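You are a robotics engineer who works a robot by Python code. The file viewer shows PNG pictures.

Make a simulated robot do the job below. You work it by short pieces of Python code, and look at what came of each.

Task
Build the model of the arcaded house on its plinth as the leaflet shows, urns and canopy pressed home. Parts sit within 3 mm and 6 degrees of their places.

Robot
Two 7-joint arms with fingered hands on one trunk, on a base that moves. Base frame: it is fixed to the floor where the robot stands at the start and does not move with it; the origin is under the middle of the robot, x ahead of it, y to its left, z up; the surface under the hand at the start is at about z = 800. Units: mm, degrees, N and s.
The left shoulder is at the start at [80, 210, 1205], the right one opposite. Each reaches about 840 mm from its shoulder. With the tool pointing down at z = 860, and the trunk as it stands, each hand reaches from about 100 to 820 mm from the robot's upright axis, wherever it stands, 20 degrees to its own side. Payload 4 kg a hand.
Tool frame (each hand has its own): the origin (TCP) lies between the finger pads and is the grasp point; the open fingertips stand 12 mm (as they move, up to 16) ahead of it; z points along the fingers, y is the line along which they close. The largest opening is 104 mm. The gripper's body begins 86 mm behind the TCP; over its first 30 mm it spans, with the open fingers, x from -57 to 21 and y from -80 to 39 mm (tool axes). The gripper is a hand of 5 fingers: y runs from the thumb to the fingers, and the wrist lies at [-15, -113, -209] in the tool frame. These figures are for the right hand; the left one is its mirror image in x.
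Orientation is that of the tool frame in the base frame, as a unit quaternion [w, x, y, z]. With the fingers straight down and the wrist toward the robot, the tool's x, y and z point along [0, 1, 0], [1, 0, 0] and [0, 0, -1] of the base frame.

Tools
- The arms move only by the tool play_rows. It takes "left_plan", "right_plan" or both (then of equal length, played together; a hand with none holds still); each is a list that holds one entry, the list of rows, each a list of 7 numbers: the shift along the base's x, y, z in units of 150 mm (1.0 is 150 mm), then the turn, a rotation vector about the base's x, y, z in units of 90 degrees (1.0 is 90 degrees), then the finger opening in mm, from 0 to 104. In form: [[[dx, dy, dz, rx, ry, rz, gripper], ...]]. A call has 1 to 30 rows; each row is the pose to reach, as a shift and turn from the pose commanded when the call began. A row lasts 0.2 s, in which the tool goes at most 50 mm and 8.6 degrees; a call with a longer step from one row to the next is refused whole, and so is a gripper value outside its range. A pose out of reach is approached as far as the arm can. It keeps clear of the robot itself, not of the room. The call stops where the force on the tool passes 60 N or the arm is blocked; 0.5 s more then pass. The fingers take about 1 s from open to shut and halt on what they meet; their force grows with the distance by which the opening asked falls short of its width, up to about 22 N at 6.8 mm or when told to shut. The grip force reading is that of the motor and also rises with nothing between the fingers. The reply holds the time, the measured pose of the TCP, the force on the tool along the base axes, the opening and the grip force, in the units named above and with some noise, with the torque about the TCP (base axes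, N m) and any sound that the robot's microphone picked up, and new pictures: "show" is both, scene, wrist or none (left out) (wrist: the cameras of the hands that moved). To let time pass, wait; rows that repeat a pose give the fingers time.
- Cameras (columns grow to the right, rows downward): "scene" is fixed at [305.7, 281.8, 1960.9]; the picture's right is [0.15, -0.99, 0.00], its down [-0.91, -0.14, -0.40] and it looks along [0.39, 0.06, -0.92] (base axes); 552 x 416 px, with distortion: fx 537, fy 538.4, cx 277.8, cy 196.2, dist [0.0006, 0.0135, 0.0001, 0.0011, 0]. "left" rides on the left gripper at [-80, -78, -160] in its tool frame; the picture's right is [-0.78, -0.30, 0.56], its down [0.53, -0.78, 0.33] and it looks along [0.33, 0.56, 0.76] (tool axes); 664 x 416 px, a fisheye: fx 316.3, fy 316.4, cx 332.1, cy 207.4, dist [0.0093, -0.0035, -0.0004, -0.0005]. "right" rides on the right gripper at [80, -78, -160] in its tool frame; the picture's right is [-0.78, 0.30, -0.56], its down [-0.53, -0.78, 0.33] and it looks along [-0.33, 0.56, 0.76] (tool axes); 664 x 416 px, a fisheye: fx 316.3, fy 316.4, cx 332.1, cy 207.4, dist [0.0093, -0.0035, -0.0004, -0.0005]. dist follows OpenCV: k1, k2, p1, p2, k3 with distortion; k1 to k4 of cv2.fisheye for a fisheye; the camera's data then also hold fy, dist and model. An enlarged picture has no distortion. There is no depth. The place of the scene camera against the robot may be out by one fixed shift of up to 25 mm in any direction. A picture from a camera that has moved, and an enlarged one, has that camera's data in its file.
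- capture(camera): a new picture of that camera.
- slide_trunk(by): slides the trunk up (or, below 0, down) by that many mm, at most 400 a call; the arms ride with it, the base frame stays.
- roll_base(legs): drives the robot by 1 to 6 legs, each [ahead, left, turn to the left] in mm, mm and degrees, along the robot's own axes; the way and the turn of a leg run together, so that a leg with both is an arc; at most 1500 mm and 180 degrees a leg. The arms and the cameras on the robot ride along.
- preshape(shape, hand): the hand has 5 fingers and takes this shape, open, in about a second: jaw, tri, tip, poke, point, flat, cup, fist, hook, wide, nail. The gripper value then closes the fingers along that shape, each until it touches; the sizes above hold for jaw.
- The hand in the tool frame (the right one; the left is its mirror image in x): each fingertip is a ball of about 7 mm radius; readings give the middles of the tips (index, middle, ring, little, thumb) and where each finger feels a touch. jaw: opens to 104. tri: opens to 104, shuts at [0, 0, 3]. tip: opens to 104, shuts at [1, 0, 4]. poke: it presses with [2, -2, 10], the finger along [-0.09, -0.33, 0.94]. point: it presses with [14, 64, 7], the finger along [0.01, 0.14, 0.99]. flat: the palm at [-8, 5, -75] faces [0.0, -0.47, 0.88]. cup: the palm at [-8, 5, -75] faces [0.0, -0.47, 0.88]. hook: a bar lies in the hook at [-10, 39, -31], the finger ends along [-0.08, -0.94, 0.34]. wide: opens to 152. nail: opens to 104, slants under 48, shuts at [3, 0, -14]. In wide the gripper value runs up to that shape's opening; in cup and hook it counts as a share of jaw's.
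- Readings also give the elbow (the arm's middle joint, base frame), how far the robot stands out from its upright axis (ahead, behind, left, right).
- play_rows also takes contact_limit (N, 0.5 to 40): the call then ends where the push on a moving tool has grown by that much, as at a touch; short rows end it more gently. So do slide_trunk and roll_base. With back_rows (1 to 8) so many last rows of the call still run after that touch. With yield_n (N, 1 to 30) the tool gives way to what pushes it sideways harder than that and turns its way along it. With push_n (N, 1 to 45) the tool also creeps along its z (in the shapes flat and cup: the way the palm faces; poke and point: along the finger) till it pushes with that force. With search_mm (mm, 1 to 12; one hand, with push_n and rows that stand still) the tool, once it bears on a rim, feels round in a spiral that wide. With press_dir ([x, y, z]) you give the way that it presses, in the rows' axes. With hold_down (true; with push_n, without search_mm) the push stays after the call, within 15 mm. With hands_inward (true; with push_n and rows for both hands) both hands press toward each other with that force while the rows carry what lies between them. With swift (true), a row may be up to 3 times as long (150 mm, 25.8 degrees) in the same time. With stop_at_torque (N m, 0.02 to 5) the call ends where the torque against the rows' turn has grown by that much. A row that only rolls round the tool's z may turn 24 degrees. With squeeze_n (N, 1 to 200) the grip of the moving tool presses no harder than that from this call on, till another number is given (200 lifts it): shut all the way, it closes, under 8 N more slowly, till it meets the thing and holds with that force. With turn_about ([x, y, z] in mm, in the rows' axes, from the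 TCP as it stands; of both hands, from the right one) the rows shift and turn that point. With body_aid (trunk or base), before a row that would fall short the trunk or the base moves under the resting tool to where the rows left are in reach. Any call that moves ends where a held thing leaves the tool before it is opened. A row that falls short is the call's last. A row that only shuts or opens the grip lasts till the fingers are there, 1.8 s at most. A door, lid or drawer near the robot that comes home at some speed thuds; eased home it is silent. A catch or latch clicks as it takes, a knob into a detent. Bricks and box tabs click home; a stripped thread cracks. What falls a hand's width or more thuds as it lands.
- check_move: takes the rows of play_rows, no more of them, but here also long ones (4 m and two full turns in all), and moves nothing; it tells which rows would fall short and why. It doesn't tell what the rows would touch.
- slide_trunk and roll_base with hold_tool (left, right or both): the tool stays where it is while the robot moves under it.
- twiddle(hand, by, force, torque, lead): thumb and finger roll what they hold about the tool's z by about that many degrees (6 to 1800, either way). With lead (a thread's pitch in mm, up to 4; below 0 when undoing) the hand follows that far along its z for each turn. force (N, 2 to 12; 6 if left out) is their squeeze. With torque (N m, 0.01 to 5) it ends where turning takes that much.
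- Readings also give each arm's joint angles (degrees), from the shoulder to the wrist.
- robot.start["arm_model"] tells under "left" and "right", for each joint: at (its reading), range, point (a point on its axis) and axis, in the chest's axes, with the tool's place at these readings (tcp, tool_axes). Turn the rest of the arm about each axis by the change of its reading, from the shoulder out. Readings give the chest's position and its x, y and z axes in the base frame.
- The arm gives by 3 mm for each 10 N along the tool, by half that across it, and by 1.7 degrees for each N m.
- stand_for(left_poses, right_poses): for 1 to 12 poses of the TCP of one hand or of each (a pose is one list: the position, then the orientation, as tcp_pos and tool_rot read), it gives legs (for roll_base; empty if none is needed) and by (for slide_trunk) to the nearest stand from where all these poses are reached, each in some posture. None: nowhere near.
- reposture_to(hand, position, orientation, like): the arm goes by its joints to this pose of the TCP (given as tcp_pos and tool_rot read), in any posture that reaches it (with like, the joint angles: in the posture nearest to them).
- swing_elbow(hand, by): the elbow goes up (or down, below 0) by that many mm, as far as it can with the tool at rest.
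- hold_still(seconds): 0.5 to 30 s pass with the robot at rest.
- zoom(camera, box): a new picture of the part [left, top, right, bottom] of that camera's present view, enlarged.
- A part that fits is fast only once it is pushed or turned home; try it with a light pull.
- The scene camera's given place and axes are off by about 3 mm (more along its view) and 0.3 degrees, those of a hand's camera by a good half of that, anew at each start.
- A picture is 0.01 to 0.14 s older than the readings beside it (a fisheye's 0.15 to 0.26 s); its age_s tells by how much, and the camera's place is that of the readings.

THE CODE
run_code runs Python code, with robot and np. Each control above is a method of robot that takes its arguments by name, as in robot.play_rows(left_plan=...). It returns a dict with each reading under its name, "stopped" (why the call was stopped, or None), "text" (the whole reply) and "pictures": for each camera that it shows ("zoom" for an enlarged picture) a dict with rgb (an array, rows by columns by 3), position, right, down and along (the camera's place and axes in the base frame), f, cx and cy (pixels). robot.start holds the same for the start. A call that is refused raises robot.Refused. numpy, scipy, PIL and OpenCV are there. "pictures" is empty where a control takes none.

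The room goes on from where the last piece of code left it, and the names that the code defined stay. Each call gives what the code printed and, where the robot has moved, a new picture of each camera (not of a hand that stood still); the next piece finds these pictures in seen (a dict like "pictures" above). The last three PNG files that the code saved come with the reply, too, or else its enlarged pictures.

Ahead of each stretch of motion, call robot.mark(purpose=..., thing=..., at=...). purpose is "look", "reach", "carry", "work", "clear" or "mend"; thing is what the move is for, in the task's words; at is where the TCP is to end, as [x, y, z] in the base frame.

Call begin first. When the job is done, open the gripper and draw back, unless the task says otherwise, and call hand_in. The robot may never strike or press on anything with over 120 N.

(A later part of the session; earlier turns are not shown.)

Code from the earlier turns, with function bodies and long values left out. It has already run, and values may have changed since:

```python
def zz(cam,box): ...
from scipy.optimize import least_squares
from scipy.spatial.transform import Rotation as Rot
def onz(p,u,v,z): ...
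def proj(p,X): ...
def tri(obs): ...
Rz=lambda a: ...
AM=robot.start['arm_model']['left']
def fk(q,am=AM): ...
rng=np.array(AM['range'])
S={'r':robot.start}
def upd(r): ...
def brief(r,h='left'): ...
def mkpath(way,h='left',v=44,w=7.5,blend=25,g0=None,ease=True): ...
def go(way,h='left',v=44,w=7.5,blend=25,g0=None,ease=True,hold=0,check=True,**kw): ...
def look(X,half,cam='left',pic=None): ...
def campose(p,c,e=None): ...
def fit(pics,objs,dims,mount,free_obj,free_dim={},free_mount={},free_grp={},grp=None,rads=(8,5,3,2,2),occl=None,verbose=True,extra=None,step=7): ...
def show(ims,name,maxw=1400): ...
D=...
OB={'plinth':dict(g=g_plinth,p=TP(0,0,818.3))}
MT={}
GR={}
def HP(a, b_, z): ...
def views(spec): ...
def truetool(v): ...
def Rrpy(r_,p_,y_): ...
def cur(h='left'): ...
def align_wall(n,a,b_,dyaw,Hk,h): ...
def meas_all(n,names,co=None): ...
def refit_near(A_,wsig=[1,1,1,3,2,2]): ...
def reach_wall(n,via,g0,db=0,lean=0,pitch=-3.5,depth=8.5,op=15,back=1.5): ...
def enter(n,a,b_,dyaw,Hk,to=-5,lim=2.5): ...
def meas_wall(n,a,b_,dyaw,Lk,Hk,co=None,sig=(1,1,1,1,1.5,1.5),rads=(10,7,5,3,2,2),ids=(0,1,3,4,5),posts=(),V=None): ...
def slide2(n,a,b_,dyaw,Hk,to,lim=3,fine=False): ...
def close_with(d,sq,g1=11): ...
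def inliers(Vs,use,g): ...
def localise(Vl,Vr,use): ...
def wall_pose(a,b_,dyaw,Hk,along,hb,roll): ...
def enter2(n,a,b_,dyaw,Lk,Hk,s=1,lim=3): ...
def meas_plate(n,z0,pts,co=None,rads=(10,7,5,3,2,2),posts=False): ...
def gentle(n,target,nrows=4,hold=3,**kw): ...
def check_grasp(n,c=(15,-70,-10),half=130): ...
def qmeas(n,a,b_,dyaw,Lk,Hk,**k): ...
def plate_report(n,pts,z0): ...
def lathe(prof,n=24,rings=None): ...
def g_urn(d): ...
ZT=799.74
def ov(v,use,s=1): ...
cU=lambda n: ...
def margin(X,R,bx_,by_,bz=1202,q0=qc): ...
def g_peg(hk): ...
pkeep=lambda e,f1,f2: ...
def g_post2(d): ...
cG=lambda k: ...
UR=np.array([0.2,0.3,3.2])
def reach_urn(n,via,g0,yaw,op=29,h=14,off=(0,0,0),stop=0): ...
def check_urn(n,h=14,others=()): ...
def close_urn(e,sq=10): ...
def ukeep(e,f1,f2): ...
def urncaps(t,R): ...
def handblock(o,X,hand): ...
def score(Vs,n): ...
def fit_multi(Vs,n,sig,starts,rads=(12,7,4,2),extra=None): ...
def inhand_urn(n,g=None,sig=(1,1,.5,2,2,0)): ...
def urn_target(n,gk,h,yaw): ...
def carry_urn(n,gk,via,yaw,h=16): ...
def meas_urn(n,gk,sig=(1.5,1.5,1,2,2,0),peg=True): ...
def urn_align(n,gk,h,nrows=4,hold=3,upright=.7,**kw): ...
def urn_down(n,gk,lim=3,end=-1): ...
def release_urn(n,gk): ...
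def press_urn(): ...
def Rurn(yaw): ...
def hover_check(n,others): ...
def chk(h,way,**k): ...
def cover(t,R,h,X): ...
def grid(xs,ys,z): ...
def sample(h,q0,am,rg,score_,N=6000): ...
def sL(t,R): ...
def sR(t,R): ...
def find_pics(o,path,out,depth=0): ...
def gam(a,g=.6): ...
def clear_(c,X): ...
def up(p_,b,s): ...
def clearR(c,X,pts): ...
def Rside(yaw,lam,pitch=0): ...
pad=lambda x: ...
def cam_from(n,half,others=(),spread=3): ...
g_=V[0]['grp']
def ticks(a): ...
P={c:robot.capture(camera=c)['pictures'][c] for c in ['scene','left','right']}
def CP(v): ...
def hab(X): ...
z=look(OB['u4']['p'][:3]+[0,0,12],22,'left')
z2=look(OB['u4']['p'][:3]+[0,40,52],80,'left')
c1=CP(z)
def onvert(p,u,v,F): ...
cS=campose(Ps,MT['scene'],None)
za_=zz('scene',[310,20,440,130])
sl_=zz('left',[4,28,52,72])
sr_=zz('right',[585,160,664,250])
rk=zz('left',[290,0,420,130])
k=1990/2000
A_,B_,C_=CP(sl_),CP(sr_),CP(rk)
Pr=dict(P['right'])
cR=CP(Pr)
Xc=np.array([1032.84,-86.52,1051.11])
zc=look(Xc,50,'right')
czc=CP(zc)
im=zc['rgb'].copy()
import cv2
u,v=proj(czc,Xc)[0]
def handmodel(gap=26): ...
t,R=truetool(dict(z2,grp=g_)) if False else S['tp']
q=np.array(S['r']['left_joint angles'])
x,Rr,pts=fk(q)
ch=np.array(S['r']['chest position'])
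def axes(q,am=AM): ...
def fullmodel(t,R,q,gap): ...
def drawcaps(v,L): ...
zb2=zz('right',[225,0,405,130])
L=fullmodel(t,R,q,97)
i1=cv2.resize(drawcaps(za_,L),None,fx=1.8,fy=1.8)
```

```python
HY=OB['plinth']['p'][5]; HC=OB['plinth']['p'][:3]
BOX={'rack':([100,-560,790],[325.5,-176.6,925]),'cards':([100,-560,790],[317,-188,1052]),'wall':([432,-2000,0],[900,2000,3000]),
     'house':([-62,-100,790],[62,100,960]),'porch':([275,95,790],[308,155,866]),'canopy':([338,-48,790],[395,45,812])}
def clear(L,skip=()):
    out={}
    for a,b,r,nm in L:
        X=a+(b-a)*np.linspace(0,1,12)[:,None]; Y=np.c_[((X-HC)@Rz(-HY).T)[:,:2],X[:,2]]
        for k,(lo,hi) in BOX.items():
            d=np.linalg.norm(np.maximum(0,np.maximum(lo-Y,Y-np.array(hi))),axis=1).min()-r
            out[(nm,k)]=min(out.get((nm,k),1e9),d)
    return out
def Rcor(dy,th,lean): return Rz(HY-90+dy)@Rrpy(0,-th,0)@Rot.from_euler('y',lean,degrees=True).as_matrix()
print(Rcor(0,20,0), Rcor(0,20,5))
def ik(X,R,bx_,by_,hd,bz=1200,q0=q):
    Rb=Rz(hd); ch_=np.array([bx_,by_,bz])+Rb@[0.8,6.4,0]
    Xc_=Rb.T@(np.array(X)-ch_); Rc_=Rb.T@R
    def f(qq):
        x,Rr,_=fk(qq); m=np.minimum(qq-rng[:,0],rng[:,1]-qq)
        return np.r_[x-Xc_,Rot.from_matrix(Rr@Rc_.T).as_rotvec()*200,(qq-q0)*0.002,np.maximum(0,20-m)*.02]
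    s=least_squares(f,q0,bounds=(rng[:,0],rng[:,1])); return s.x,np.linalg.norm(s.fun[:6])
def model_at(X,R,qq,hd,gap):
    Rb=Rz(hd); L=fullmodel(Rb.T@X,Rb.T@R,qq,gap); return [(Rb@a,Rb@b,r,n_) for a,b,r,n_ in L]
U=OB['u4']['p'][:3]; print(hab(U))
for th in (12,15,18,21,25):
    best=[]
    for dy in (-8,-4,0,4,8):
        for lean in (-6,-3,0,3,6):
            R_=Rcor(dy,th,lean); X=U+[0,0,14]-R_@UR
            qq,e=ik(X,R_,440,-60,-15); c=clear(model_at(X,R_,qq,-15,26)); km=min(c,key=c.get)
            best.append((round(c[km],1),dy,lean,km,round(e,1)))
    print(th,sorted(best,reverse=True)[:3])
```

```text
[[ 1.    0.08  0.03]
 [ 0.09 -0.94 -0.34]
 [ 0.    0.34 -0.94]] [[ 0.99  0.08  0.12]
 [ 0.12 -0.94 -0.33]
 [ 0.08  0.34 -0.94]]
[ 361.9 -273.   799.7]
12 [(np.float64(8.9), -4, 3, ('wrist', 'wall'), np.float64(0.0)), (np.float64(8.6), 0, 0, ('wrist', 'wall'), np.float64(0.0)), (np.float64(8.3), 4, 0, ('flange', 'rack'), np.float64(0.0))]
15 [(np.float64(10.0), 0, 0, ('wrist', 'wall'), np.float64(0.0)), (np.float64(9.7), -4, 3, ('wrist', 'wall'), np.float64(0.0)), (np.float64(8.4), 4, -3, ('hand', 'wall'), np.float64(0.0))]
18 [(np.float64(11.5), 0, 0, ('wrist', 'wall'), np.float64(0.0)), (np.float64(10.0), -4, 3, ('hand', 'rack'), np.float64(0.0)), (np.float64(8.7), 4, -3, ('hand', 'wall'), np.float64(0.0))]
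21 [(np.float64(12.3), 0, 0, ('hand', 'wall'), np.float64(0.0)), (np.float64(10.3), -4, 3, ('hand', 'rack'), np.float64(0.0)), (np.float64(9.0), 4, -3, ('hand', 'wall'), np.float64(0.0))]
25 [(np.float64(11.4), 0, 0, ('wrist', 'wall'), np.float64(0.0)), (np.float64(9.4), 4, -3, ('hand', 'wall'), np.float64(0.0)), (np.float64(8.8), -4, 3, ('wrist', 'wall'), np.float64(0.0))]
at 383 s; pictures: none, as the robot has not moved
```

```python
for th in (15,17):
  R_=Rcor(0,th,0); X=U+[0,0,14]-R_@UR
  for bx_,by_,hd in [(421,34,0),(421,-40,0),(425,-80,0),(430,-120,0),(421,34,-15),(421,0,-15),(421,-40,-10),(421,-60,-10)]:
    qq,e=ik(X,R_,bx_,by_,hd); c=clear(model_at(X,R_,qq,hd,32))
    print(th,(bx_,by_,hd),np.round(qq),round(e,1),{k:round(float(v)) for k,v in sorted(c.items(),key=lambda x:x[1])[:9]})
print(robot.stand_for(left_poses=[list(X)+list(np.roll(Rot.from_matrix(R_).as_quat(),1))])['text'])
```

```text
15 (421, 34, 0) [-24.  69. -40.   2.  97. -45. -90.] 53.3 {('hand', 'wall'): 12, ('hand', 'rack'): 13, ('flange', 'rack'): 13, ('flange', 'wall'): 17, ('hand', 'cards'): 22, ('flange', 'cards'): 22, ('cam', 'cards'): 23, ('cam', 'rack'): 27, ('wrist', 'cards'): 28}
15 (421, -40, 0) [-17.  69. -45.   2. 102. -53. -93.] 35.0 {('hand', 'wall'): 12, ('hand', 'rack'): 13, ('flange', 'rack'): 13, ('flange', 'wall'): 17, ('hand', 'cards'): 22, ('flange', 'cards'): 22, ('cam', 'cards'): 23, ('cam', 'rack'): 27, ('wrist', 'cards'): 31}
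15 (425, -80, 0) [-13.  69. -48.   2. 105. -58. -95.] 25.4 {('hand', 'wall'): 12, ('hand', 'rack'): 13, ('flange', 'rack'): 13, ('flange', 'wall'): 17, ('hand', 'cards'): 22, ('flange', 'cards'): 22, ('cam', 'cards'): 23, ('cam', 'rack'): 27, ('wrist', 'wall'): 33}
15 (430, -120, 0) [ -9.  69. -52.   2. 108. -62. -97.] 17.0 {('hand', 'wall'): 12, ('hand', 'rack'): 13, ('flange', 'rack'): 13, ('flange', 'wall'): 17, ('hand', 'cards'): 22, ('flange', 'cards'): 22, ('cam', 'cards'): 23, ('wrist', 'wall'): 25, ('cam', 'rack'): 27}
15 (421, 34, -15) [ -7.  69. -53.   2. 110. -53. -90.] 12.8 {('hand', 'wall'): 12, ('hand', 'rack'): 13, ('flange', 'rack'): 13, ('flange', 'wall'): 17, ('hand', 'cards'): 22, ('flange', 'cards'): 22, ('cam', 'cards'): 23, ('wrist', 'wall'): 24, ('fore', 'wall'): 24}
15 (421, 0, -15) [ -4.  69. -59.   2. 116. -57. -92.] 4.7 {('hand', 'wall'): 12, ('hand', 'rack'): 13, ('flange', 'rack'): 13, ('wrist', 'wall'): 17, ('flange', 'wall'): 17, ('fore', 'wall'): 17, ('hand', 'cards'): 22, ('flange', 'cards'): 22, ('cam', 'cards'): 23}
15 (421, -40, -10) [ -5.  69. -56.   2. 112. -59. -93.] 9.2 {('hand', 'wall'): 12, ('hand', 'rack'): 13, ('flange', 'rack'): 13, ('flange', 'wall'): 17, ('wrist', 'wall'): 20, ('fore', 'wall'): 21, ('hand', 'cards'): 22, ('flange', 'cards'): 22, ('cam', 'cards'): 23}
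15 (421, -60, -10) [ -3.  69. -58.   2. 115. -61. -95.] 5.8 {('hand', 'wall'): 12, ('hand', 'rack'): 13, ('flange', 'rack'): 13, ('wrist', 'wall'): 16, ('flange', 'wall'): 17, ('fore', 'wall'): 18, ('hand', 'cards'): 22, ('flange', 'cards'): 22, ('cam', 'cards'): 23}
17 (421, 34, 0) [-24.  69. -40.   2. 101. -45. -92.] 52.8 {('hand', 'wall'): 12, ('hand', 'rack'): 13, ('flange', 'rack'): 13, ('flange', 'wall'): 17, ('hand', 'cards'): 22, ('flange', 'cards'): 22, ('cam', 'rack'): 27, ('cam', 'cards'): 28, ('wrist', 'cards'): 34}
17 (421, -40, 0) [-16.  69. -44.   2. 103. -53. -95.] 34.9 {('hand', 'wall'): 12, ('hand', 'rack'): 13, ('flange', 'rack'): 13, ('flange', 'wall'): 17, ('hand', 'cards'): 22, ('flange', 'cards'): 22, ('cam', 'rack'): 27, ('cam', 'cards'): 28, ('wrist', 'cards'): 36}
17 (425, -80, 0) [-12.  69. -47.   2. 106. -58. -97.] 25.5 {('hand', 'wall'): 12, ('hand', 'rack'): 13, ('flange', 'rack'): 13, ('flange', 'wall'): 17, ('hand', 'cards'): 22, ('flange', 'cards'): 22, ('cam', 'rack'): 27, ('cam', 'cards'): 28, ('wrist', 'wall'): 33}
17 (430, -120, 0) [ -8.  69. -51.   2. 109. -63. -99.] 17.4 {('hand', 'wall'): 12, ('hand', 'rack'): 13, ('flange', 'rack'): 13, ('flange', 'wall'): 17, ('hand', 'cards'): 22, ('flange', 'cards'): 22, ('wrist', 'wall'): 25, ('cam', 'rack'): 27, ('cam', 'cards'): 28}
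17 (421, 34, -15) [ -7.  68. -53.   2. 112. -53. -92.] 12.4 {('hand', 'wall'): 12, ('hand', 'rack'): 13, ('flange', 'rack'): 13, ('flange', 'wall'): 17, ('hand', 'cards'): 22, ('flange', 'cards'): 22, ('wrist', 'wall'): 23, ('fore', 'wall'): 24, ('cam', 'rack'): 27}
17 (421, 0, -15) [ -3.  68. -58.   2. 117. -57. -94.] 4.5 {('hand', 'wall'): 12, ('hand', 'rack'): 13, ('flange', 'rack'): 13, ('wrist', 'wall'): 16, ('fore', 'wall'): 17, ('flange', 'wall'): 17, ('hand', 'cards'): 22, ('flange', 'cards'): 22, ('cam', 'rack'): 27}
17 (421, -40, -10) [ -5.  68. -55.   2. 114. -59. -95.] 9.2 {('hand', 'wall'): 12, ('hand', 'rack'): 13, ('flange', 'rack'): 13, ('flange', 'wall'): 17, ('wrist', 'wall'): 19, ('fore', 'wall'): 21, ('hand', 'cards'): 22, ('flange', 'cards'): 22, ('cam', 'rack'): 27}
17 (421, -60, -10) [ -3.  68. -57.   2. 116. -61. -97.] 6.0 {('hand', 'wall'): 12, ('hand', 'rack'): 13, ('flange', 'rack'): 13, ('wrist', 'wall'): 16, ('flange', 'wall'): 17, ('fore', 'wall'): 19, ('hand', 'cards'): 22, ('flange', 'cards'): 22, ('cam', 'rack'): 27}
legs: [[150.0, -75.0, 0.0]]
by: -100.0
at 383 s; pictures: scene
```

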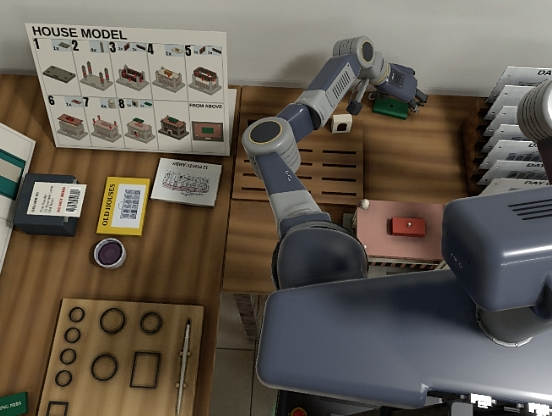

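```python
print('table front',[hab(onz(cS,u/2,v/2,ZT)) for u,v in [(450,584),(540,588)]], [onz(cS,u/2,v/2,ZT) for u,v in [(450,584),(540,588)]])
R_=Rcor(0,16,0); X=U+[0,0,14]-R_@UR
for bx_,by_,hd,bz in [(421,-20,-20,1200),(421,-20,-20,1160),(421,20,-20,1140),(421,34,-15,1120),(421,-30,-15,1140),(421,-60,-10,1140),(421,-90,0,1100),(430,-110,0,1120),(421,34,-25,1200),(421,34,-30,1200),(421,0,-30,1200)]:
    qq,e=ik(X,R_,bx_,by_,hd,bz); c=clear(model_at(X,R_,qq,hd,32))
    rh=np.array([bx_,by_,bz-1200])+Rz(hd)@(np.array([800.6,-262.4,1075])-[421.4,34.3,0])
    print((bx_,by_,hd,bz),np.round(qq),round(e,1),{k:round(float(v)) for k,v in sorted(c.items(),key=lambda x:x[1]) if k[0] in('wrist','fore','elbow','upper') and v<60},'right hand',hab(rh))
zq=zz('right',[0,130,130,350]); show([gam(zq['rgb'])],'a.png')
```

```text
table front [array([-120. ,  367.6,  799.7]), array([-118.9,  270. ,  799.7])] [array([550.26, 427.82, 799.74]), array([560.21, 330.78, 799.74])]
(421, -20, -20, 1200) [ 14.  64. -68.  21. 116. -55. -85.] 0.0 {('wrist', 'wall'): 11, ('fore', 'wall'): 13, ('wrist', 'cards'): 47} right hand [ -72.1 -496.6 1075. ]
(421, -20, -20, 1160) [ 18.  66. -70.  30. 114. -55. -77.] 0.0 {('wrist', 'wall'): 8, ('fore', 'wall'): 13, ('wrist', 'cards'): 45, ('upper', 'house'): 48, ('elbow', 'house'): 50} right hand [ -72.1 -496.6 1035. ]
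(421, 20, -20, 1140) [ 12.  69. -70.  26. 114. -54. -74.] 0.0 {('wrist', 'wall'): 6, ('fore', 'wall'): 13, ('upper', 'house'): 43, ('wrist', 'cards'): 44, ('elbow', 'house'): 52} right hand [ -68.5 -456.7 1015. ]
(421, 34, -15, 1120) [ -2.  75. -66.  10. 117. -58. -79.] 0.0 {('wrist', 'wall'): 8, ('fore', 'wall'): 13, ('upper', 'house'): 38, ('elbow', 'house'): 43, ('wrist', 'cards'): 46} right hand [ -30.6 -422.2  995. ]
(421, -30, -15, 1140) [ 10.  70. -69.  24. 116. -58. -78.] 0.0 {('wrist', 'wall'): 8, ('fore', 'wall'): 13, ('upper', 'house'): 39, ('elbow', 'house'): 40, ('wrist', 'cards'): 45} right hand [ -36.4 -486.  1015. ]
(421, -60, -10, 1140) [  3.  72. -67.  15. 117. -62. -84.] 0.0 {('wrist', 'wall'): 11, ('fore', 'wall'): 13, ('elbow', 'house'): 35, ('upper', 'house'): 39, ('wrist', 'cards'): 47, ('fore', 'house'): 55} right hand [  -4.4 -492.2 1015. ]
(421, -90, 0, 1100) [-11.  78. -58.   2. 112. -68. -88.] 8.4 {('elbow', 'house'): 14, ('wrist', 'wall'): 20, ('fore', 'wall'): 21, ('upper', 'house'): 21, ('fore', 'house'): 34, ('wrist', 'cards'): 44, ('fore', 'cards'): 55} right hand [  55.5 -466.2  975. ]
(430, -110, 0, 1120) [ -9.  77. -62.   2. 116. -69. -91.] 2.9 {('wrist', 'wall'): 16, ('fore', 'wall'): 16, ('elbow', 'house'): 26, ('upper', 'house'): 33, ('fore', 'house'): 46, ('wrist', 'cards'): 47, ('fore', 'cards'): 55} right hand [  62.6 -486.9  995. ]
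(421, 34, -25, 1200) [ 15.  64. -68.  22. 116. -51. -82.] 0.0 {('wrist', 'wall'): 10, ('fore', 'wall'): 13, ('wrist', 'cards'): 46} right hand [-105.5 -460.1 1075. ]
(421, 34, -30, 1200) [ 26.  61. -71.  32. 113. -50. -77.] 0.0 {('wrist', 'wall'): 8, ('fore', 'wall'): 13, ('wrist', 'cards'): 45} right hand [-145.2 -473.9 1075. ]
(421, 0, -30, 1200) [ 33.  60. -72.  37. 111. -51. -77.] 0.0 {('wrist', 'wall'): 8, ('fore', 'wall'): 13, ('wrist', 'cards'): 45} right hand [-148.3 -507.8 1075. ]
at 383 s; pictures: a.png
```

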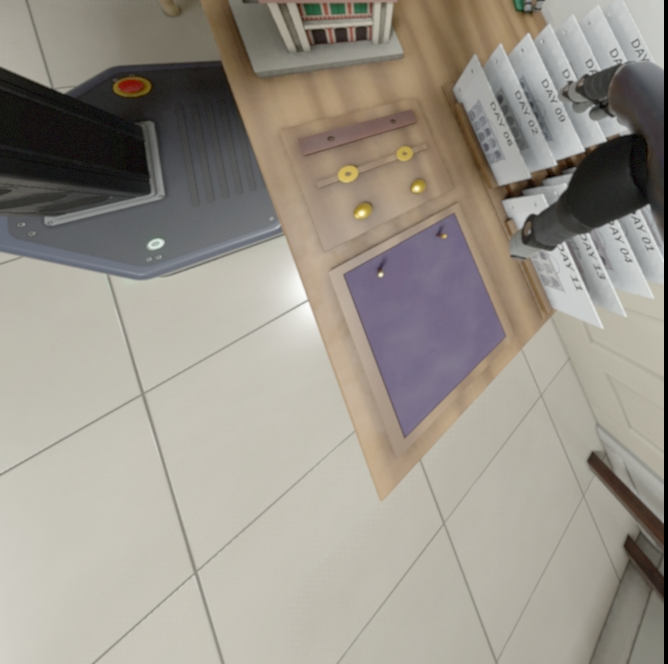

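```python
zq['cam']='right'; cq=CP(zq)
for z_ in (150,200,250,300,350):
    print(z_,onz(cq,143,127,z_),onz(cq,150,192,z_),'platform',onz(cq,140,278,z_),onz(cq,112,68,z_),onz(cq,280,228,z_))
print('table corner',onz(cq,382,497,ZT),hab(onz(cq,382,497,ZT)),'edge',onz(cq,260,175,ZT))
print('table right edge',hab(onz(cq,552,317,ZT)))
print('leg',onz(cq,175,12,0))
```

```text
150 [312.79 156.89 150.  ] [309.3   -9.77 150.  ] platform [ 281.14 -197.02  150.  ] [281.45 324.05 150.  ] [ 502.38 -192.92  150.  ]
200 [330.14 137.79 200.  ] [326.81 -21.19 200.  ] platform [ 299.95 -199.81  200.  ] [300.24 297.25 200.  ] [ 510.99 -195.91  200.  ]
250 [347.49 118.69 250.  ] [344.32 -32.61 250.  ] platform [ 318.76 -202.61  250.  ] [319.04 270.45 250.  ] [ 519.61 -198.89  250.  ]
300 [364.84  99.59 300.  ] [361.83 -44.03 300.  ] platform [ 337.56 -205.41  300.  ] [337.83 243.65 300.  ] [ 528.22 -201.88  300.  ]
350 [382.19  80.49 350.  ] [379.34 -55.46 350.  ] platform [ 356.37 -208.2   350.  ] [356.62 216.85 350.  ] [ 536.84 -204.86  350.  ]
table corner [ 644.51 -527.67  799.74] [-112.3 -592.5  799.7] edge [ 607.86 -167.66  799.74]
table right edge [ 127.  -597.1  799.7]
leg [350.22 593.6    0.  ]
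at 383 s; pictures: none, as the robot has not moved
```

```python
for bx_,by_,hd,bz in [(500,34,0,1200),(520,34,0,1200),(540,34,0,1200),(500,0,0,1200),(520,0,0,1200),(500,-30,0,1200),(530,15,0,1200)]:
  print((bx_,by_))
  for db,dz in [(0,0),(0,22),(120,26)]:
    X=U+[0,0,14]-R_@UR+Rz(HY)@[0,db,dz]
    qq,e=ik(X,R_,bx_,by_,hd,bz); c=clear(model_at(X,R_,qq,hd,32))
    print('   ',np.round(qq),round(e,1),{k:round(float(v)) for k,v in sorted(c.items(),key=lambda x:x[1]) if k[0] in('wrist','fore','elbow','upper') and v<60})
  t_,Rn_=S['tp']; qq,e=ik(t_,Rn_,bx_,by_,hd,bz); x,Rr,pts=fk(qq); print('    hold pose',np.round(qq),'elbow',np.round(pts[3]+[bx_,by_+6,bz]),{k:round(float(v)) for k,v in sorted(clear(model_at(t_,Rn_,qq,hd,97)).items(),key=lambda x:x[1])[:3]})
```

```text
(500, 34)
    [-25.  69. -59.   2. 117. -52. -89.] 4.3 {('wrist', 'wall'): 16, ('fore', 'wall'): 17, ('wrist', 'cards'): 46, ('fore', 'cards'): 59}
    [-24.  70. -64.   5. 119. -53. -85.] 0.0 {('wrist', 'wall'): 11, ('fore', 'wall'): 13, ('wrist', 'cards'): 47}
    [  7.  63. -75.  41. 112. -53. -74.] 0.0 {('wrist', 'wall'): 7, ('fore', 'wall'): 13}
    hold pose [ 32.  64. -86.  67.  97. -54. -80.] elbow [ 794.  410. 1069.] {('hand', 'canopy'): 16, ('hand', 'wall'): 38, ('wrist', 'wall'): 40}
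(520, 34)
    [-19.  65. -67.  16. 118. -48. -81.] 0.0 {('wrist', 'wall'): 9, ('fore', 'wall'): 13, ('wrist', 'cards'): 46}
    [-16.  66. -70.  22. 116. -48. -75.] 0.0 {('wrist', 'wall'): 7, ('fore', 'wall'): 13, ('wrist', 'cards'): 45}
    [ 11.  61. -77.  49. 110. -51. -70.] 0.0 {('wrist', 'wall'): 5, ('fore', 'wall'): 13}
    hold pose [ 36.  63. -89.  73.  94. -53. -77.] elbow [ 803.  421. 1066.] {('hand', 'canopy'): 16, ('hand', 'wall'): 38, ('wrist', 'wall'): 39}
(540, 34)
    [-13.  63. -72.  28. 114. -44. -73.] 0.0 {('wrist', 'wall'): 6, ('fore', 'wall'): 13, ('wrist', 'cards'): 44}
    [-11.  64. -74.  33. 112. -44. -68.] 0.0 {('wrist', 'wall'): 4, ('fore', 'wall'): 13, ('wrist', 'cards'): 43}
    [ 14.  60. -80.  56. 108. -48. -66.] 0.0 {('wrist', 'wall'): 3, ('fore', 'wall'): 13}
    hold pose [ 39.  63. -91.  78.  92. -52. -74.] elbow [ 812.  432. 1064.] {('hand', 'canopy'): 16, ('wrist', 'wall'): 38, ('hand', 'wall'): 38}
(500, 0)
    [-17.  66. -66.  12. 119. -52. -85.] 0.0 {('wrist', 'wall'): 11, ('fore', 'wall'): 13, ('wrist', 'cards'): 47}
    [-13.  67. -68.  19. 117. -52. -79.] 0.0 {('wrist', 'wall'): 9, ('fore', 'wall'): 13, ('wrist', 'cards'): 46}
    [ 12.  62. -75.  44. 112. -55. -75.] 0.0 {('wrist', 'wall'): 7, ('fore', 'wall'): 13}
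    hold pose [ 37.  64. -86.  67.  98. -56. -85.] elbow [ 780.  392. 1067.] {('hand', 'canopy'): 16, ('hand', 'wall'): 38, ('wrist', 'wall'): 42}
(520, 0)
    [-10.  63. -71.  26. 115. -48. -77.] 0.0 {('wrist', 'wall'): 8, ('fore', 'wall'): 13, ('wrist', 'cards'): 45}
    [ -8.  65. -72.  31. 114. -48. -73.] 0.0 {('wrist', 'wall'): 6, ('fore', 'wall'): 13, ('wrist', 'cards'): 44}
    [ 16.  61. -78.  52. 110. -53. -71.] 0.0 {('wrist', 'wall'): 5, ('fore', 'wall'): 13}
    hold pose [ 40.  63. -88.  73.  96. -55. -82.] elbow [ 788.  403. 1065.] {('hand', 'canopy'): 16, ('hand', 'wall'): 38, ('wrist', 'wall'): 41}
(500, -30)
    [ -9.  64. -69.  21. 117. -52. -83.] 0.0 {('wrist', 'wall'): 10, ('fore', 'wall'): 13, ('wrist', 'cards'): 46}
    [ -6.  65. -70.  27. 115. -52. -78.] 0.0 {('wrist', 'wall'): 8, ('fore', 'wall'): 13, ('wrist', 'cards'): 45}
    [ 17.  62. -76.  46. 112. -57. -77.] 0.0 {('wrist', 'wall'): 8, ('fore', 'wall'): 13}
    hold pose [ 40.  64. -86.  67. 100. -59. -88.] elbow [ 769.  374. 1067.] {('hand', 'canopy'): 16, ('hand', 'wall'): 38, ('wrist', 'wall'): 43}
(530, 15)
    [-11.  63. -71.  28. 114. -46. -75.] 0.0 {('wrist', 'wall'): 7, ('fore', 'wall'): 13, ('wrist', 'cards'): 45}
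    [ -9.  64. -73.  33. 113. -46. -70.] 0.0 {('wrist', 'wall'): 5, ('fore', 'wall'): 13, ('wrist', 'cards'): 44}
    [ 16.  60. -79.  54. 109. -51. -69.] 0.0 {('wrist', 'wall'): 4, ('fore', 'wall'): 13}
    hold pose [ 40.  63. -90.  76.  94. -54. -78.] elbow [ 799.  417. 1065.] {('hand', 'canopy'): 16, ('hand', 'wall'): 38, ('wrist', 'wall'): 39}
at 383 s; pictures: none, as the robot has not moved
```

```python
V_old=[z,z2]; cams_old=[CP(z),CP(z2)]
R_=Rcor(-1,16,0); Xg=U+[0,0,14]-R_@UR
robot.mark(purpose='reach',thing='fourth urn behind the card rack',at=list(Xg))
r=upd(robot.roll_base(legs=[[98,-34,0]],hold_tool='left')); brief(r); print(r['text'])
```

```text
t 385.8 stop None | rpy [ 18.03  -0.81 -97.32] | tcp_pos=[1061.6, 102.3, 840.4] contact_force=[0.5, 0.5, 0.5] moment=[-0.01, 0.01, 0.0] finger_gap=97.4 finger_force=0.1 joint angles=[41.0, 63.1, -88.5, 74.1, 95.6, -55.2, -81.0]
time: 385.8
left_tcp_pos: [1061.6, 102.3, 840.4]
left_tool_rot: [0.017, 0.986, -0.062, 0.156]
left_contact_force: [0.5, 0.5, 0.5]
left_moment: [-0.01, 0.01, 0.0]
left_finger_gap: 97.4
left_finger_force: 0.1
left_shape: tri
left_fingertips: [[-8.8, 53.9, 2.9], [8.6, 56.4, 4.7], [25.0, -6.7, -56.1], [36.7, -8.0, -62.4], [-0.4, -56.3, 2.2]]
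left_joint angles: [41.0, 63.1, -88.5, 74.1, 95.6, -55.2, -81.0]
left_elbow: [786.1, 408.6, 1063.1]
right_tcp_pos: [896.1, -296.8, 1074.6]
right_tool_rot: [-0.002, 0.393, 0.919, -0.001]
right_contact_force: [-0.7, 0.3, 0.6]
right_moment: [0.01, 0.0, 0.0]
right_finger_gap: 103.7
right_finger_force: 0.0
right_shape: jaw
right_fingertips: [[6.3, 57.6, 2.6], [-10.2, 59.1, 4.2], [-27.6, 58.8, 0.0], [-42.3, 56.6, -18.7], [0.1, -59.8, 3.0]]
right_joint angles: [-20.3, 111.5, 84.5, 112.2, -84.9, -112.7, -131.1]
right_elbow: [852.3, -87.9, 1310.8]
trunk travel left (down, up): [-577.0, 263.0]
robot x, y, heading: [520.5, 3.9, -0.4]
stands out: [582.0, 270.0, 475.0, 440.0]
chest position: [520.0, 5.8, 1202.7]
chest axes: [[1.0, 0.0004, -0.0025], [-0.0004, 1.0, -0.0005], [0.0025, 0.0005, 1.0]]
at 386 s; pictures: scene, right
```

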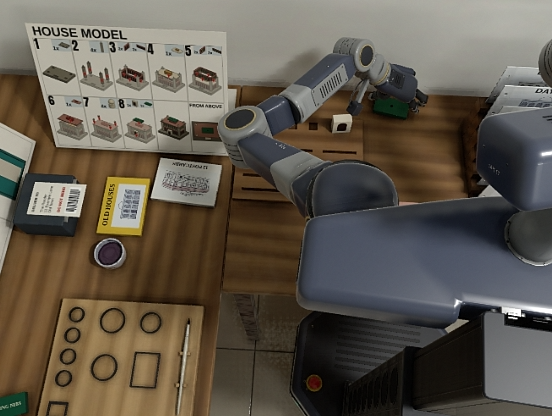

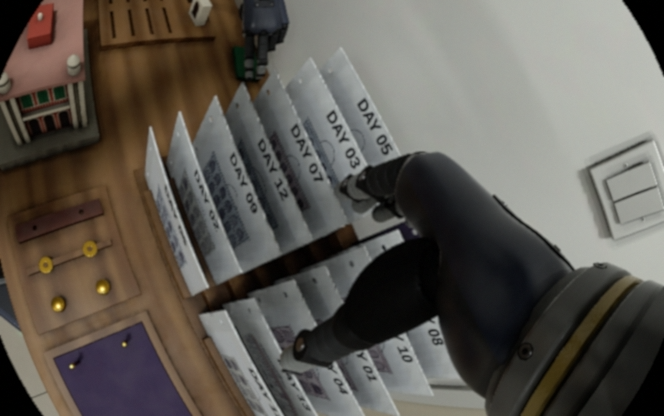

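```python
pc0=OB['canopy']['p'].copy()
V=cam_from('canopy',75); print(OB['canopy']['p']-pc0); OB['canopy']['p'][:]=pc0
t,R=cur(); print('now',hab(t))
Xl=HP(358,-128,ZT+14+28)-R_@UR
way=[(Xl,R_,32)]
rows=mkpath(way,'left',36,6,0,98,True)
print(len(rows)); print(robot.check_move(left_plan=[rows])['text'])
# clearance on the way
qq=np.array(S['r']['left_joint angles'])
for rw in rows:
    Xi=t+np.array(rw[:3])*150; Ri=Rot.from_rotvec(np.array(rw[3:6])*90,degrees=True).as_matrix()@R
    qq,e=ik(Xi,Ri,520,2,0,1202,qq); c=clear(model_at(Xi,Ri,qq,0,rw[6]))
    print(hab(Xi),round(rw[6]),{k:round(float(v)) for k,v in sorted(c.items(),key=lambda x:x[1])[:4]})
```

```text
fit n 288 found 0.99 med 0.45 px
   canopy [1067.04  103.49  811.35    0.      0.     -7.29] sd [0.03 0.03 0.06]
grp [-1.2  -1.75  2.25  0.08  0.1  -0.08] true tool [1062.14   99.45  840.34]
[0.   0.01 0.   0.   0.   0.01]
now [360.2  -5.6 840.3]
7
every row is in reach
left fingertips at the last pose, as now bent (base frame): [[1065.0, -73.0, 856.0], [1083.0, -73.0, 856.0], [1094.0, 5.0, 897.0], [1105.0, 8.0, 902.0], [1067.0, 35.0, 827.0]]
[360.  -15.1 840.7] 93 {('hand', 'canopy'): 15, ('hand', 'wall'): 37, ('wrist', 'wall'): 38, ('flange', 'wall'): 45}
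[359.6 -34.3 841.4] 82 {('hand', 'canopy'): 14, ('wrist', 'wall'): 31, ('hand', 'wall'): 34, ('flange', 'wall'): 40}
[359.2 -58.1 842.2] 69 {('hand', 'canopy'): 13, ('wrist', 'wall'): 24, ('hand', 'wall'): 30, ('flange', 'wall'): 34}
[358.7 -82.  843.1] 56 {('hand', 'canopy'): 13, ('wrist', 'wall'): 17, ('hand', 'wall'): 26, ('fore', 'wall'): 27}
[ 358.3 -104.4  843.9] 44 {('wrist', 'wall'): 11, ('fore', 'wall'): 20, ('hand', 'wall'): 21, ('flange', 'wall'): 24}
[ 358.  -119.4  844.5] 36 {('wrist', 'wall'): 8, ('fore', 'wall'): 16, ('hand', 'wall'): 18, ('hand', 'rack'): 19}
[ 357.8 -126.8  844.7] 32 {('wrist', 'wall'): 7, ('fore', 'wall'): 14, ('hand', 'wall'): 16, ('hand', 'rack'): 17}
at 386 s; pictures: scene, a.png
```

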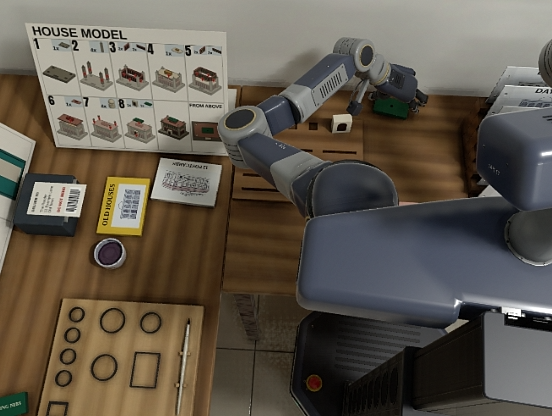

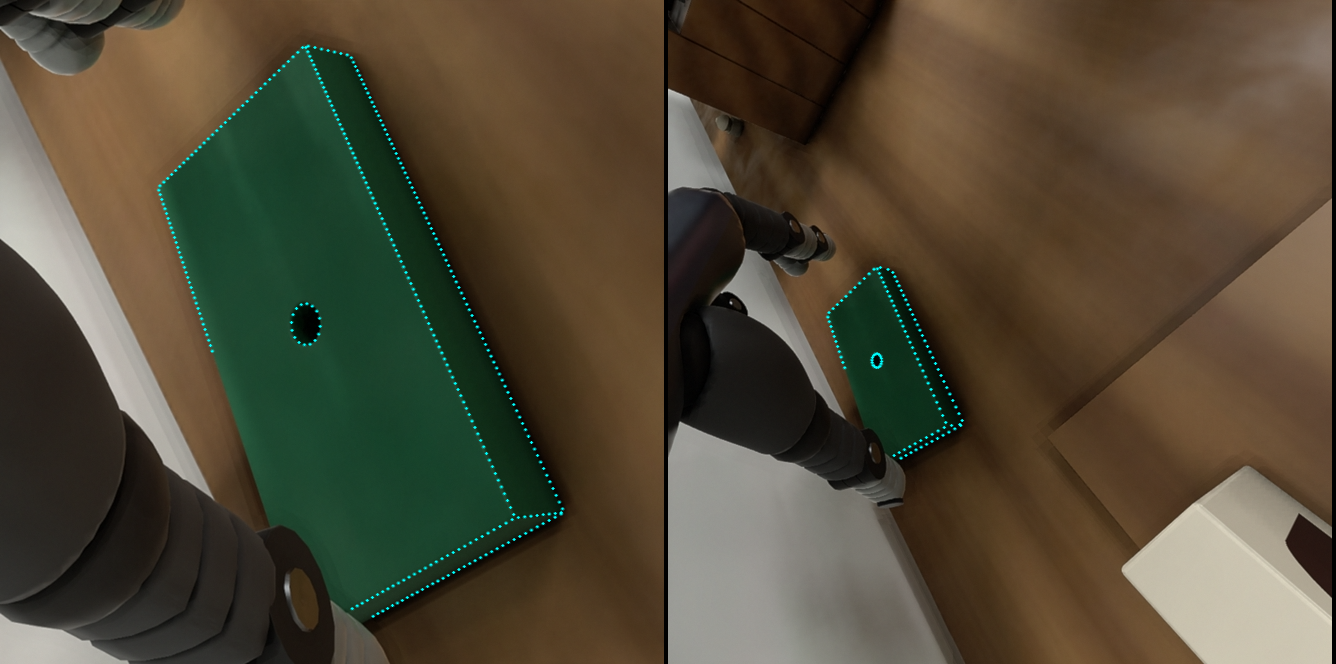

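```python
R_=Rcor(1,16,0); Xg=U+[0,0,14]-R_@UR
for db,dz in [(0,0),(0,24),(60,26),(145,28)]:
    X=Xg+Rz(HY)@[0,db,dz]; qq,e=ik(X,R_,520,2,0,1202); c=clear(model_at(X,R_,qq,0,32)); print(db,dz,{k:round(float(v)) for k,v in sorted(c.items(),key=lambda x:x[1])[:6]})
Xl=HP(359,-128,ZT+14+28)-R_@UR
robot.mark(purpose='reach',thing='fourth urn behind the card rack',at=list(Xg))
r=go([(Xl,R_,32)],g0=98,v=32,w=6,blend=0,hold=3); print(r['left_fingertips'])
```

```text
0 0 {('wrist', 'wall'): 11, ('flange', 'rack'): 12, ('hand', 'rack'): 12, ('hand', 'wall'): 12, ('fore', 'wall'): 16, ('flange', 'wall'): 19}
0 24 {('wrist', 'wall'): 8, ('hand', 'rack'): 12, ('hand', 'wall'): 12, ('fore', 'wall'): 16, ('flange', 'rack'): 18, ('flange', 'wall'): 19}
60 26 {('wrist', 'wall'): 8, ('hand', 'wall'): 12, ('hand', 'rack'): 14, ('fore', 'wall'): 16, ('flange', 'wall'): 19, ('hand', 'cards'): 23}
145 28 {('wrist', 'wall'): 8, ('hand', 'wall'): 12, ('fore', 'wall'): 16, ('flange', 'wall'): 19, ('hand', 'rack'): 20, ('hand', 'cards'): 34}
t 388.3 stop None | rpy [  0.05 -15.89 -83.76] | tcp_pos=[1070.8, -17.5, 844.8] contact_force=[-0.3, 0.3, -0.3] moment=[0.0, -0.02, 0.0] finger_gap=33.7 finger_force=0.0 joint angles=[22.1, 59.0, -78.0, 57.3, 106.6, -53.8, -69.6]
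[[-9.7, 23.2, 3.7], [8.4, 23.2, 3.3], [24.7, -7.5, -54.9], [36.7, -8.1, -61.3], [-0.4, -24.2, 3.9]]
at 388 s; pictures: scene, left
```

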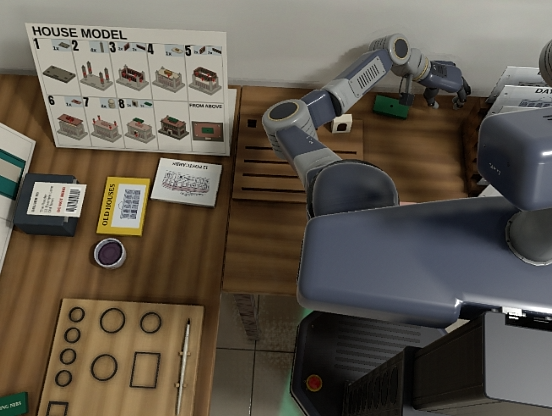

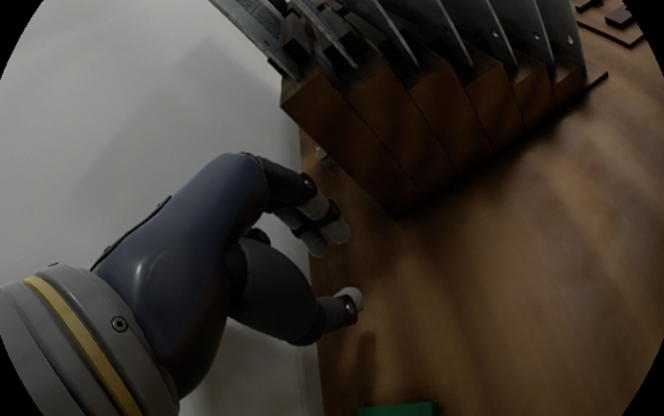

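```python
gprev=GR[V[0]['grp']].copy()
foot=HP(325.5,-176,ZT); t,R=cur()
V2,tp=views([('left',U+[0,0,13],24),('left',HP(325.5,-176,ZT+62),95),('right',t+R@[15,-60,-130],60),('scene',t+R@[15,-60,-130],60),('left',OB['canopy']['p'][:3]+[0,-42,0],50)])
g2=V2[0]['grp']; GR[g2]=gprev.copy()
def drawpts(v,Xs,col=(255,0,0)):
    im=gam(v['rgb']).copy(); c=CP(v)
    for X in Xs:
        u,vv=proj(c,X)[0]; cv2.circle(im,(int(round(u)),int(round(vv))),2,col,-1)
    return im
pts_=[HP(325.5,-176,z_) for z_ in np.linspace(ZT,925,8)]+[HP(a_,-176.6,ZT) for a_ in (296,265,234,202)]+[HP(412.6,b_,ZT) for b_ in range(-500,0,30)]
show([gam(ov(V2[0],['u4'])),ticks(drawpts(V2[1],pts_)),ov(V2[4],['canopy'])],'a.png',1990)
show([V2[2]['rgb'],V2[3]['rgb']],'b.png')
```

```text
at 388 s; pictures: a.png, b.png
```

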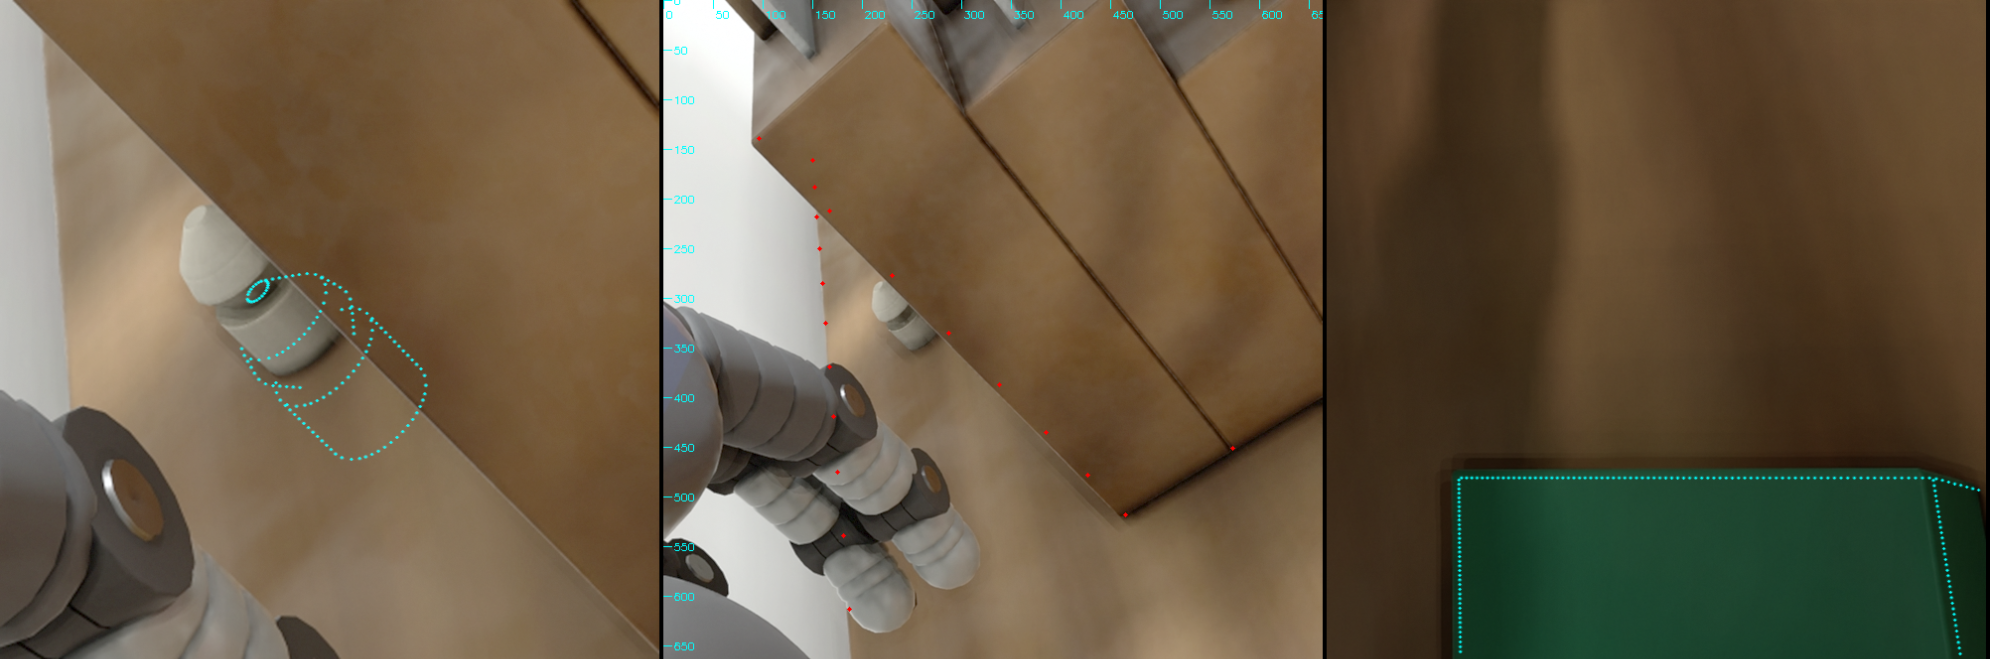

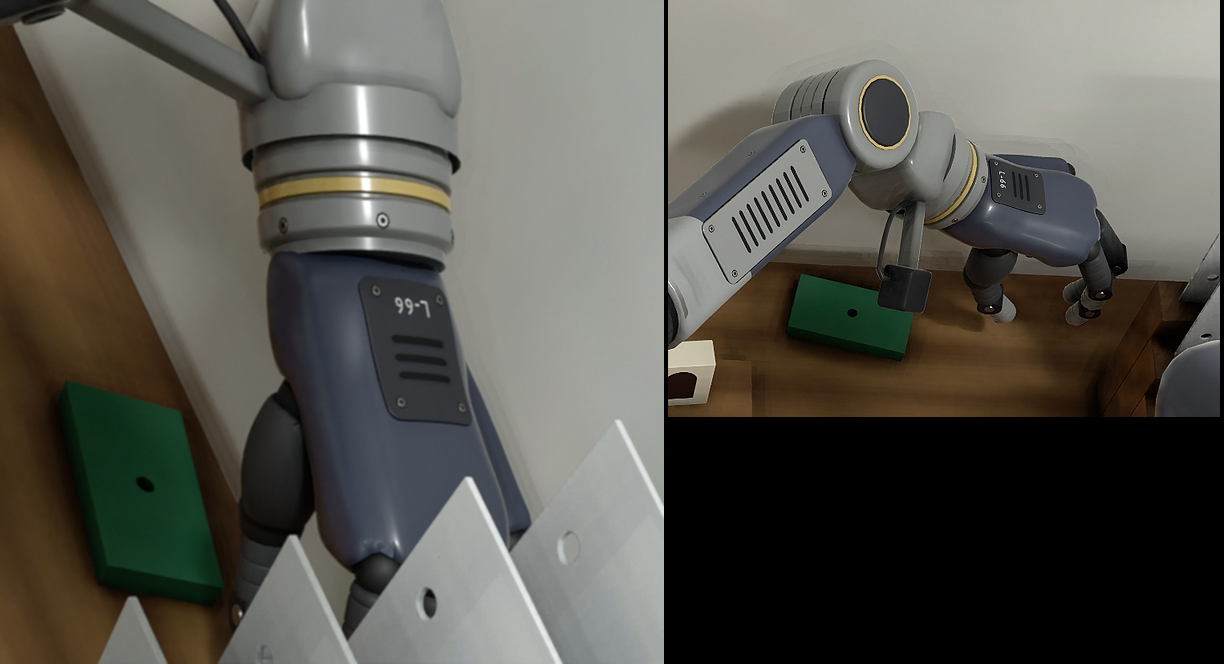

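```python
print(z['rgb'].shape, z.get('grp'))
co=cams_old[0]; cn=CP(V2[0]); k=1990/2000
print('old tip',hab(onz(co,197,308,ZT+25.3)),'new tip',hab(onz(cn,196/k,215/k,ZT+25.3)))
X,e=tri([(co,197,308),(cn,196/k,215/k)]); print(hab(X),e)
print('old front foot',hab(onz(co,350,368,ZT)),'new front foot',hab(onz(cn,320/k,357/k,ZT)))
show([gam(ov(z,['u4']))],'a.png')
```

```text
(664, 664, 3) left_109
old tip [ 368.4 -298.   825. ] new tip [ 369.1 -299.3  825. ]
[ 369.7 -301.7  823.8] [0.2027555373373452, 0.20275553733738563]
old front foot [ 366.8 -293.   799.7] new front foot [ 368.6 -292.2  799.7]
at 388 s; pictures: a.png
```

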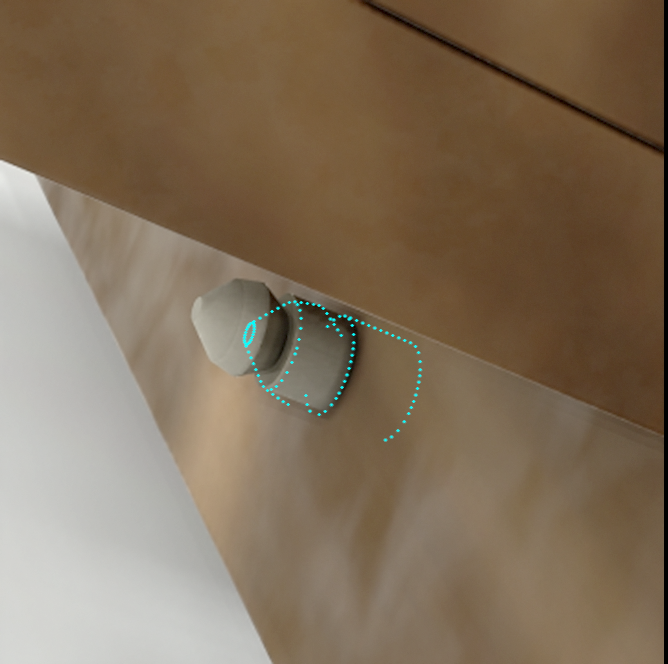

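```python
OB['u4']['p'][:]=np.r_[HP(369,-299.5,ZT),0,0,0]
# camera offset from rack corner, rack foot, table edge and canopy corners
v1=V2[1]; v4=V2[4]; k=1990/2000
obs=[(v1,HP(325.5,-176,925),((752-664)/k,143/k)),(v1,HP(325.5,-176,ZT),((1123-664)/k,518/k)),(v1,HP(296,-176.8,ZT),((1233-664)/k,452/k))]
pc=OB['canopy']['p']; cc=[pc[:3]+Rz(pc[5])@[sx*23,-42,0] for sx in(1,-1)]
obs+=[(v4,cc[0],((1453-1328)/k,468/k)),(v4,cc[1],((1920-1328)/k,468/k))]
def f(g):
    res=[]
    for v,X,uv in obs:
        c=campose(v,MT['left'],g); d=np.linalg.norm(X-c['position']); res+=list((proj(c,X)[0]-uv)*d/c['f']/.5)
    return np.r_[res,(g[:3]-gprev[:3])/1.5,(g[3:]-gprev[3:])/.15]
s=least_squares(f,gprev); print(s.x,gprev,np.round(s.fun*.5,2)); GR[g2]=s.x
for vs in ([z],[V2[0]],[z,V2[0]]):
    OB['u4']['p'][:]=np.r_[HP(369,-299.5,ZT),0,0,0]
    fit([(v,['u4']) for v in vs],OB,D,MT,{'u4':[2,2,0,0,0,0]},grp=GR,rads=(8,5,3),step=6,verbose=False); print(hab(OB['u4']['p'][:3]))
cn=CP(V2[0]); print('tip',hab(onz(cn,196/k,215/k,ZT+25.3)))
show([gam(ov(z,['u4'])),gam(ov(V2[0],['u4']))],'a.png')
tt=truetool(V2[0]); print('true tool',hab(tt[0]),tt[0])
```

```text
[-0.38 -2.16  0.95  0.09  0.05 -0.06] [-1.2  -1.75  2.25  0.08  0.1  -0.08] [ 0.81  0.09  0.11 -0.36 -0.84 -0.45 -0.23  0.35  0.22  0.2   0.27 -0.14 -0.43  0.01 -0.17  0.07]
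[ 368.8 -298.7  799.7]
[ 368.8 -299.8  799.7]
[ 368.8 -299.3  799.7]
tip [ 368.4 -299.8  825. ]
true tool [ 358.  -126.5  844.4] [1070.91  -21.16  844.38]
at 388 s; pictures: a.png
```

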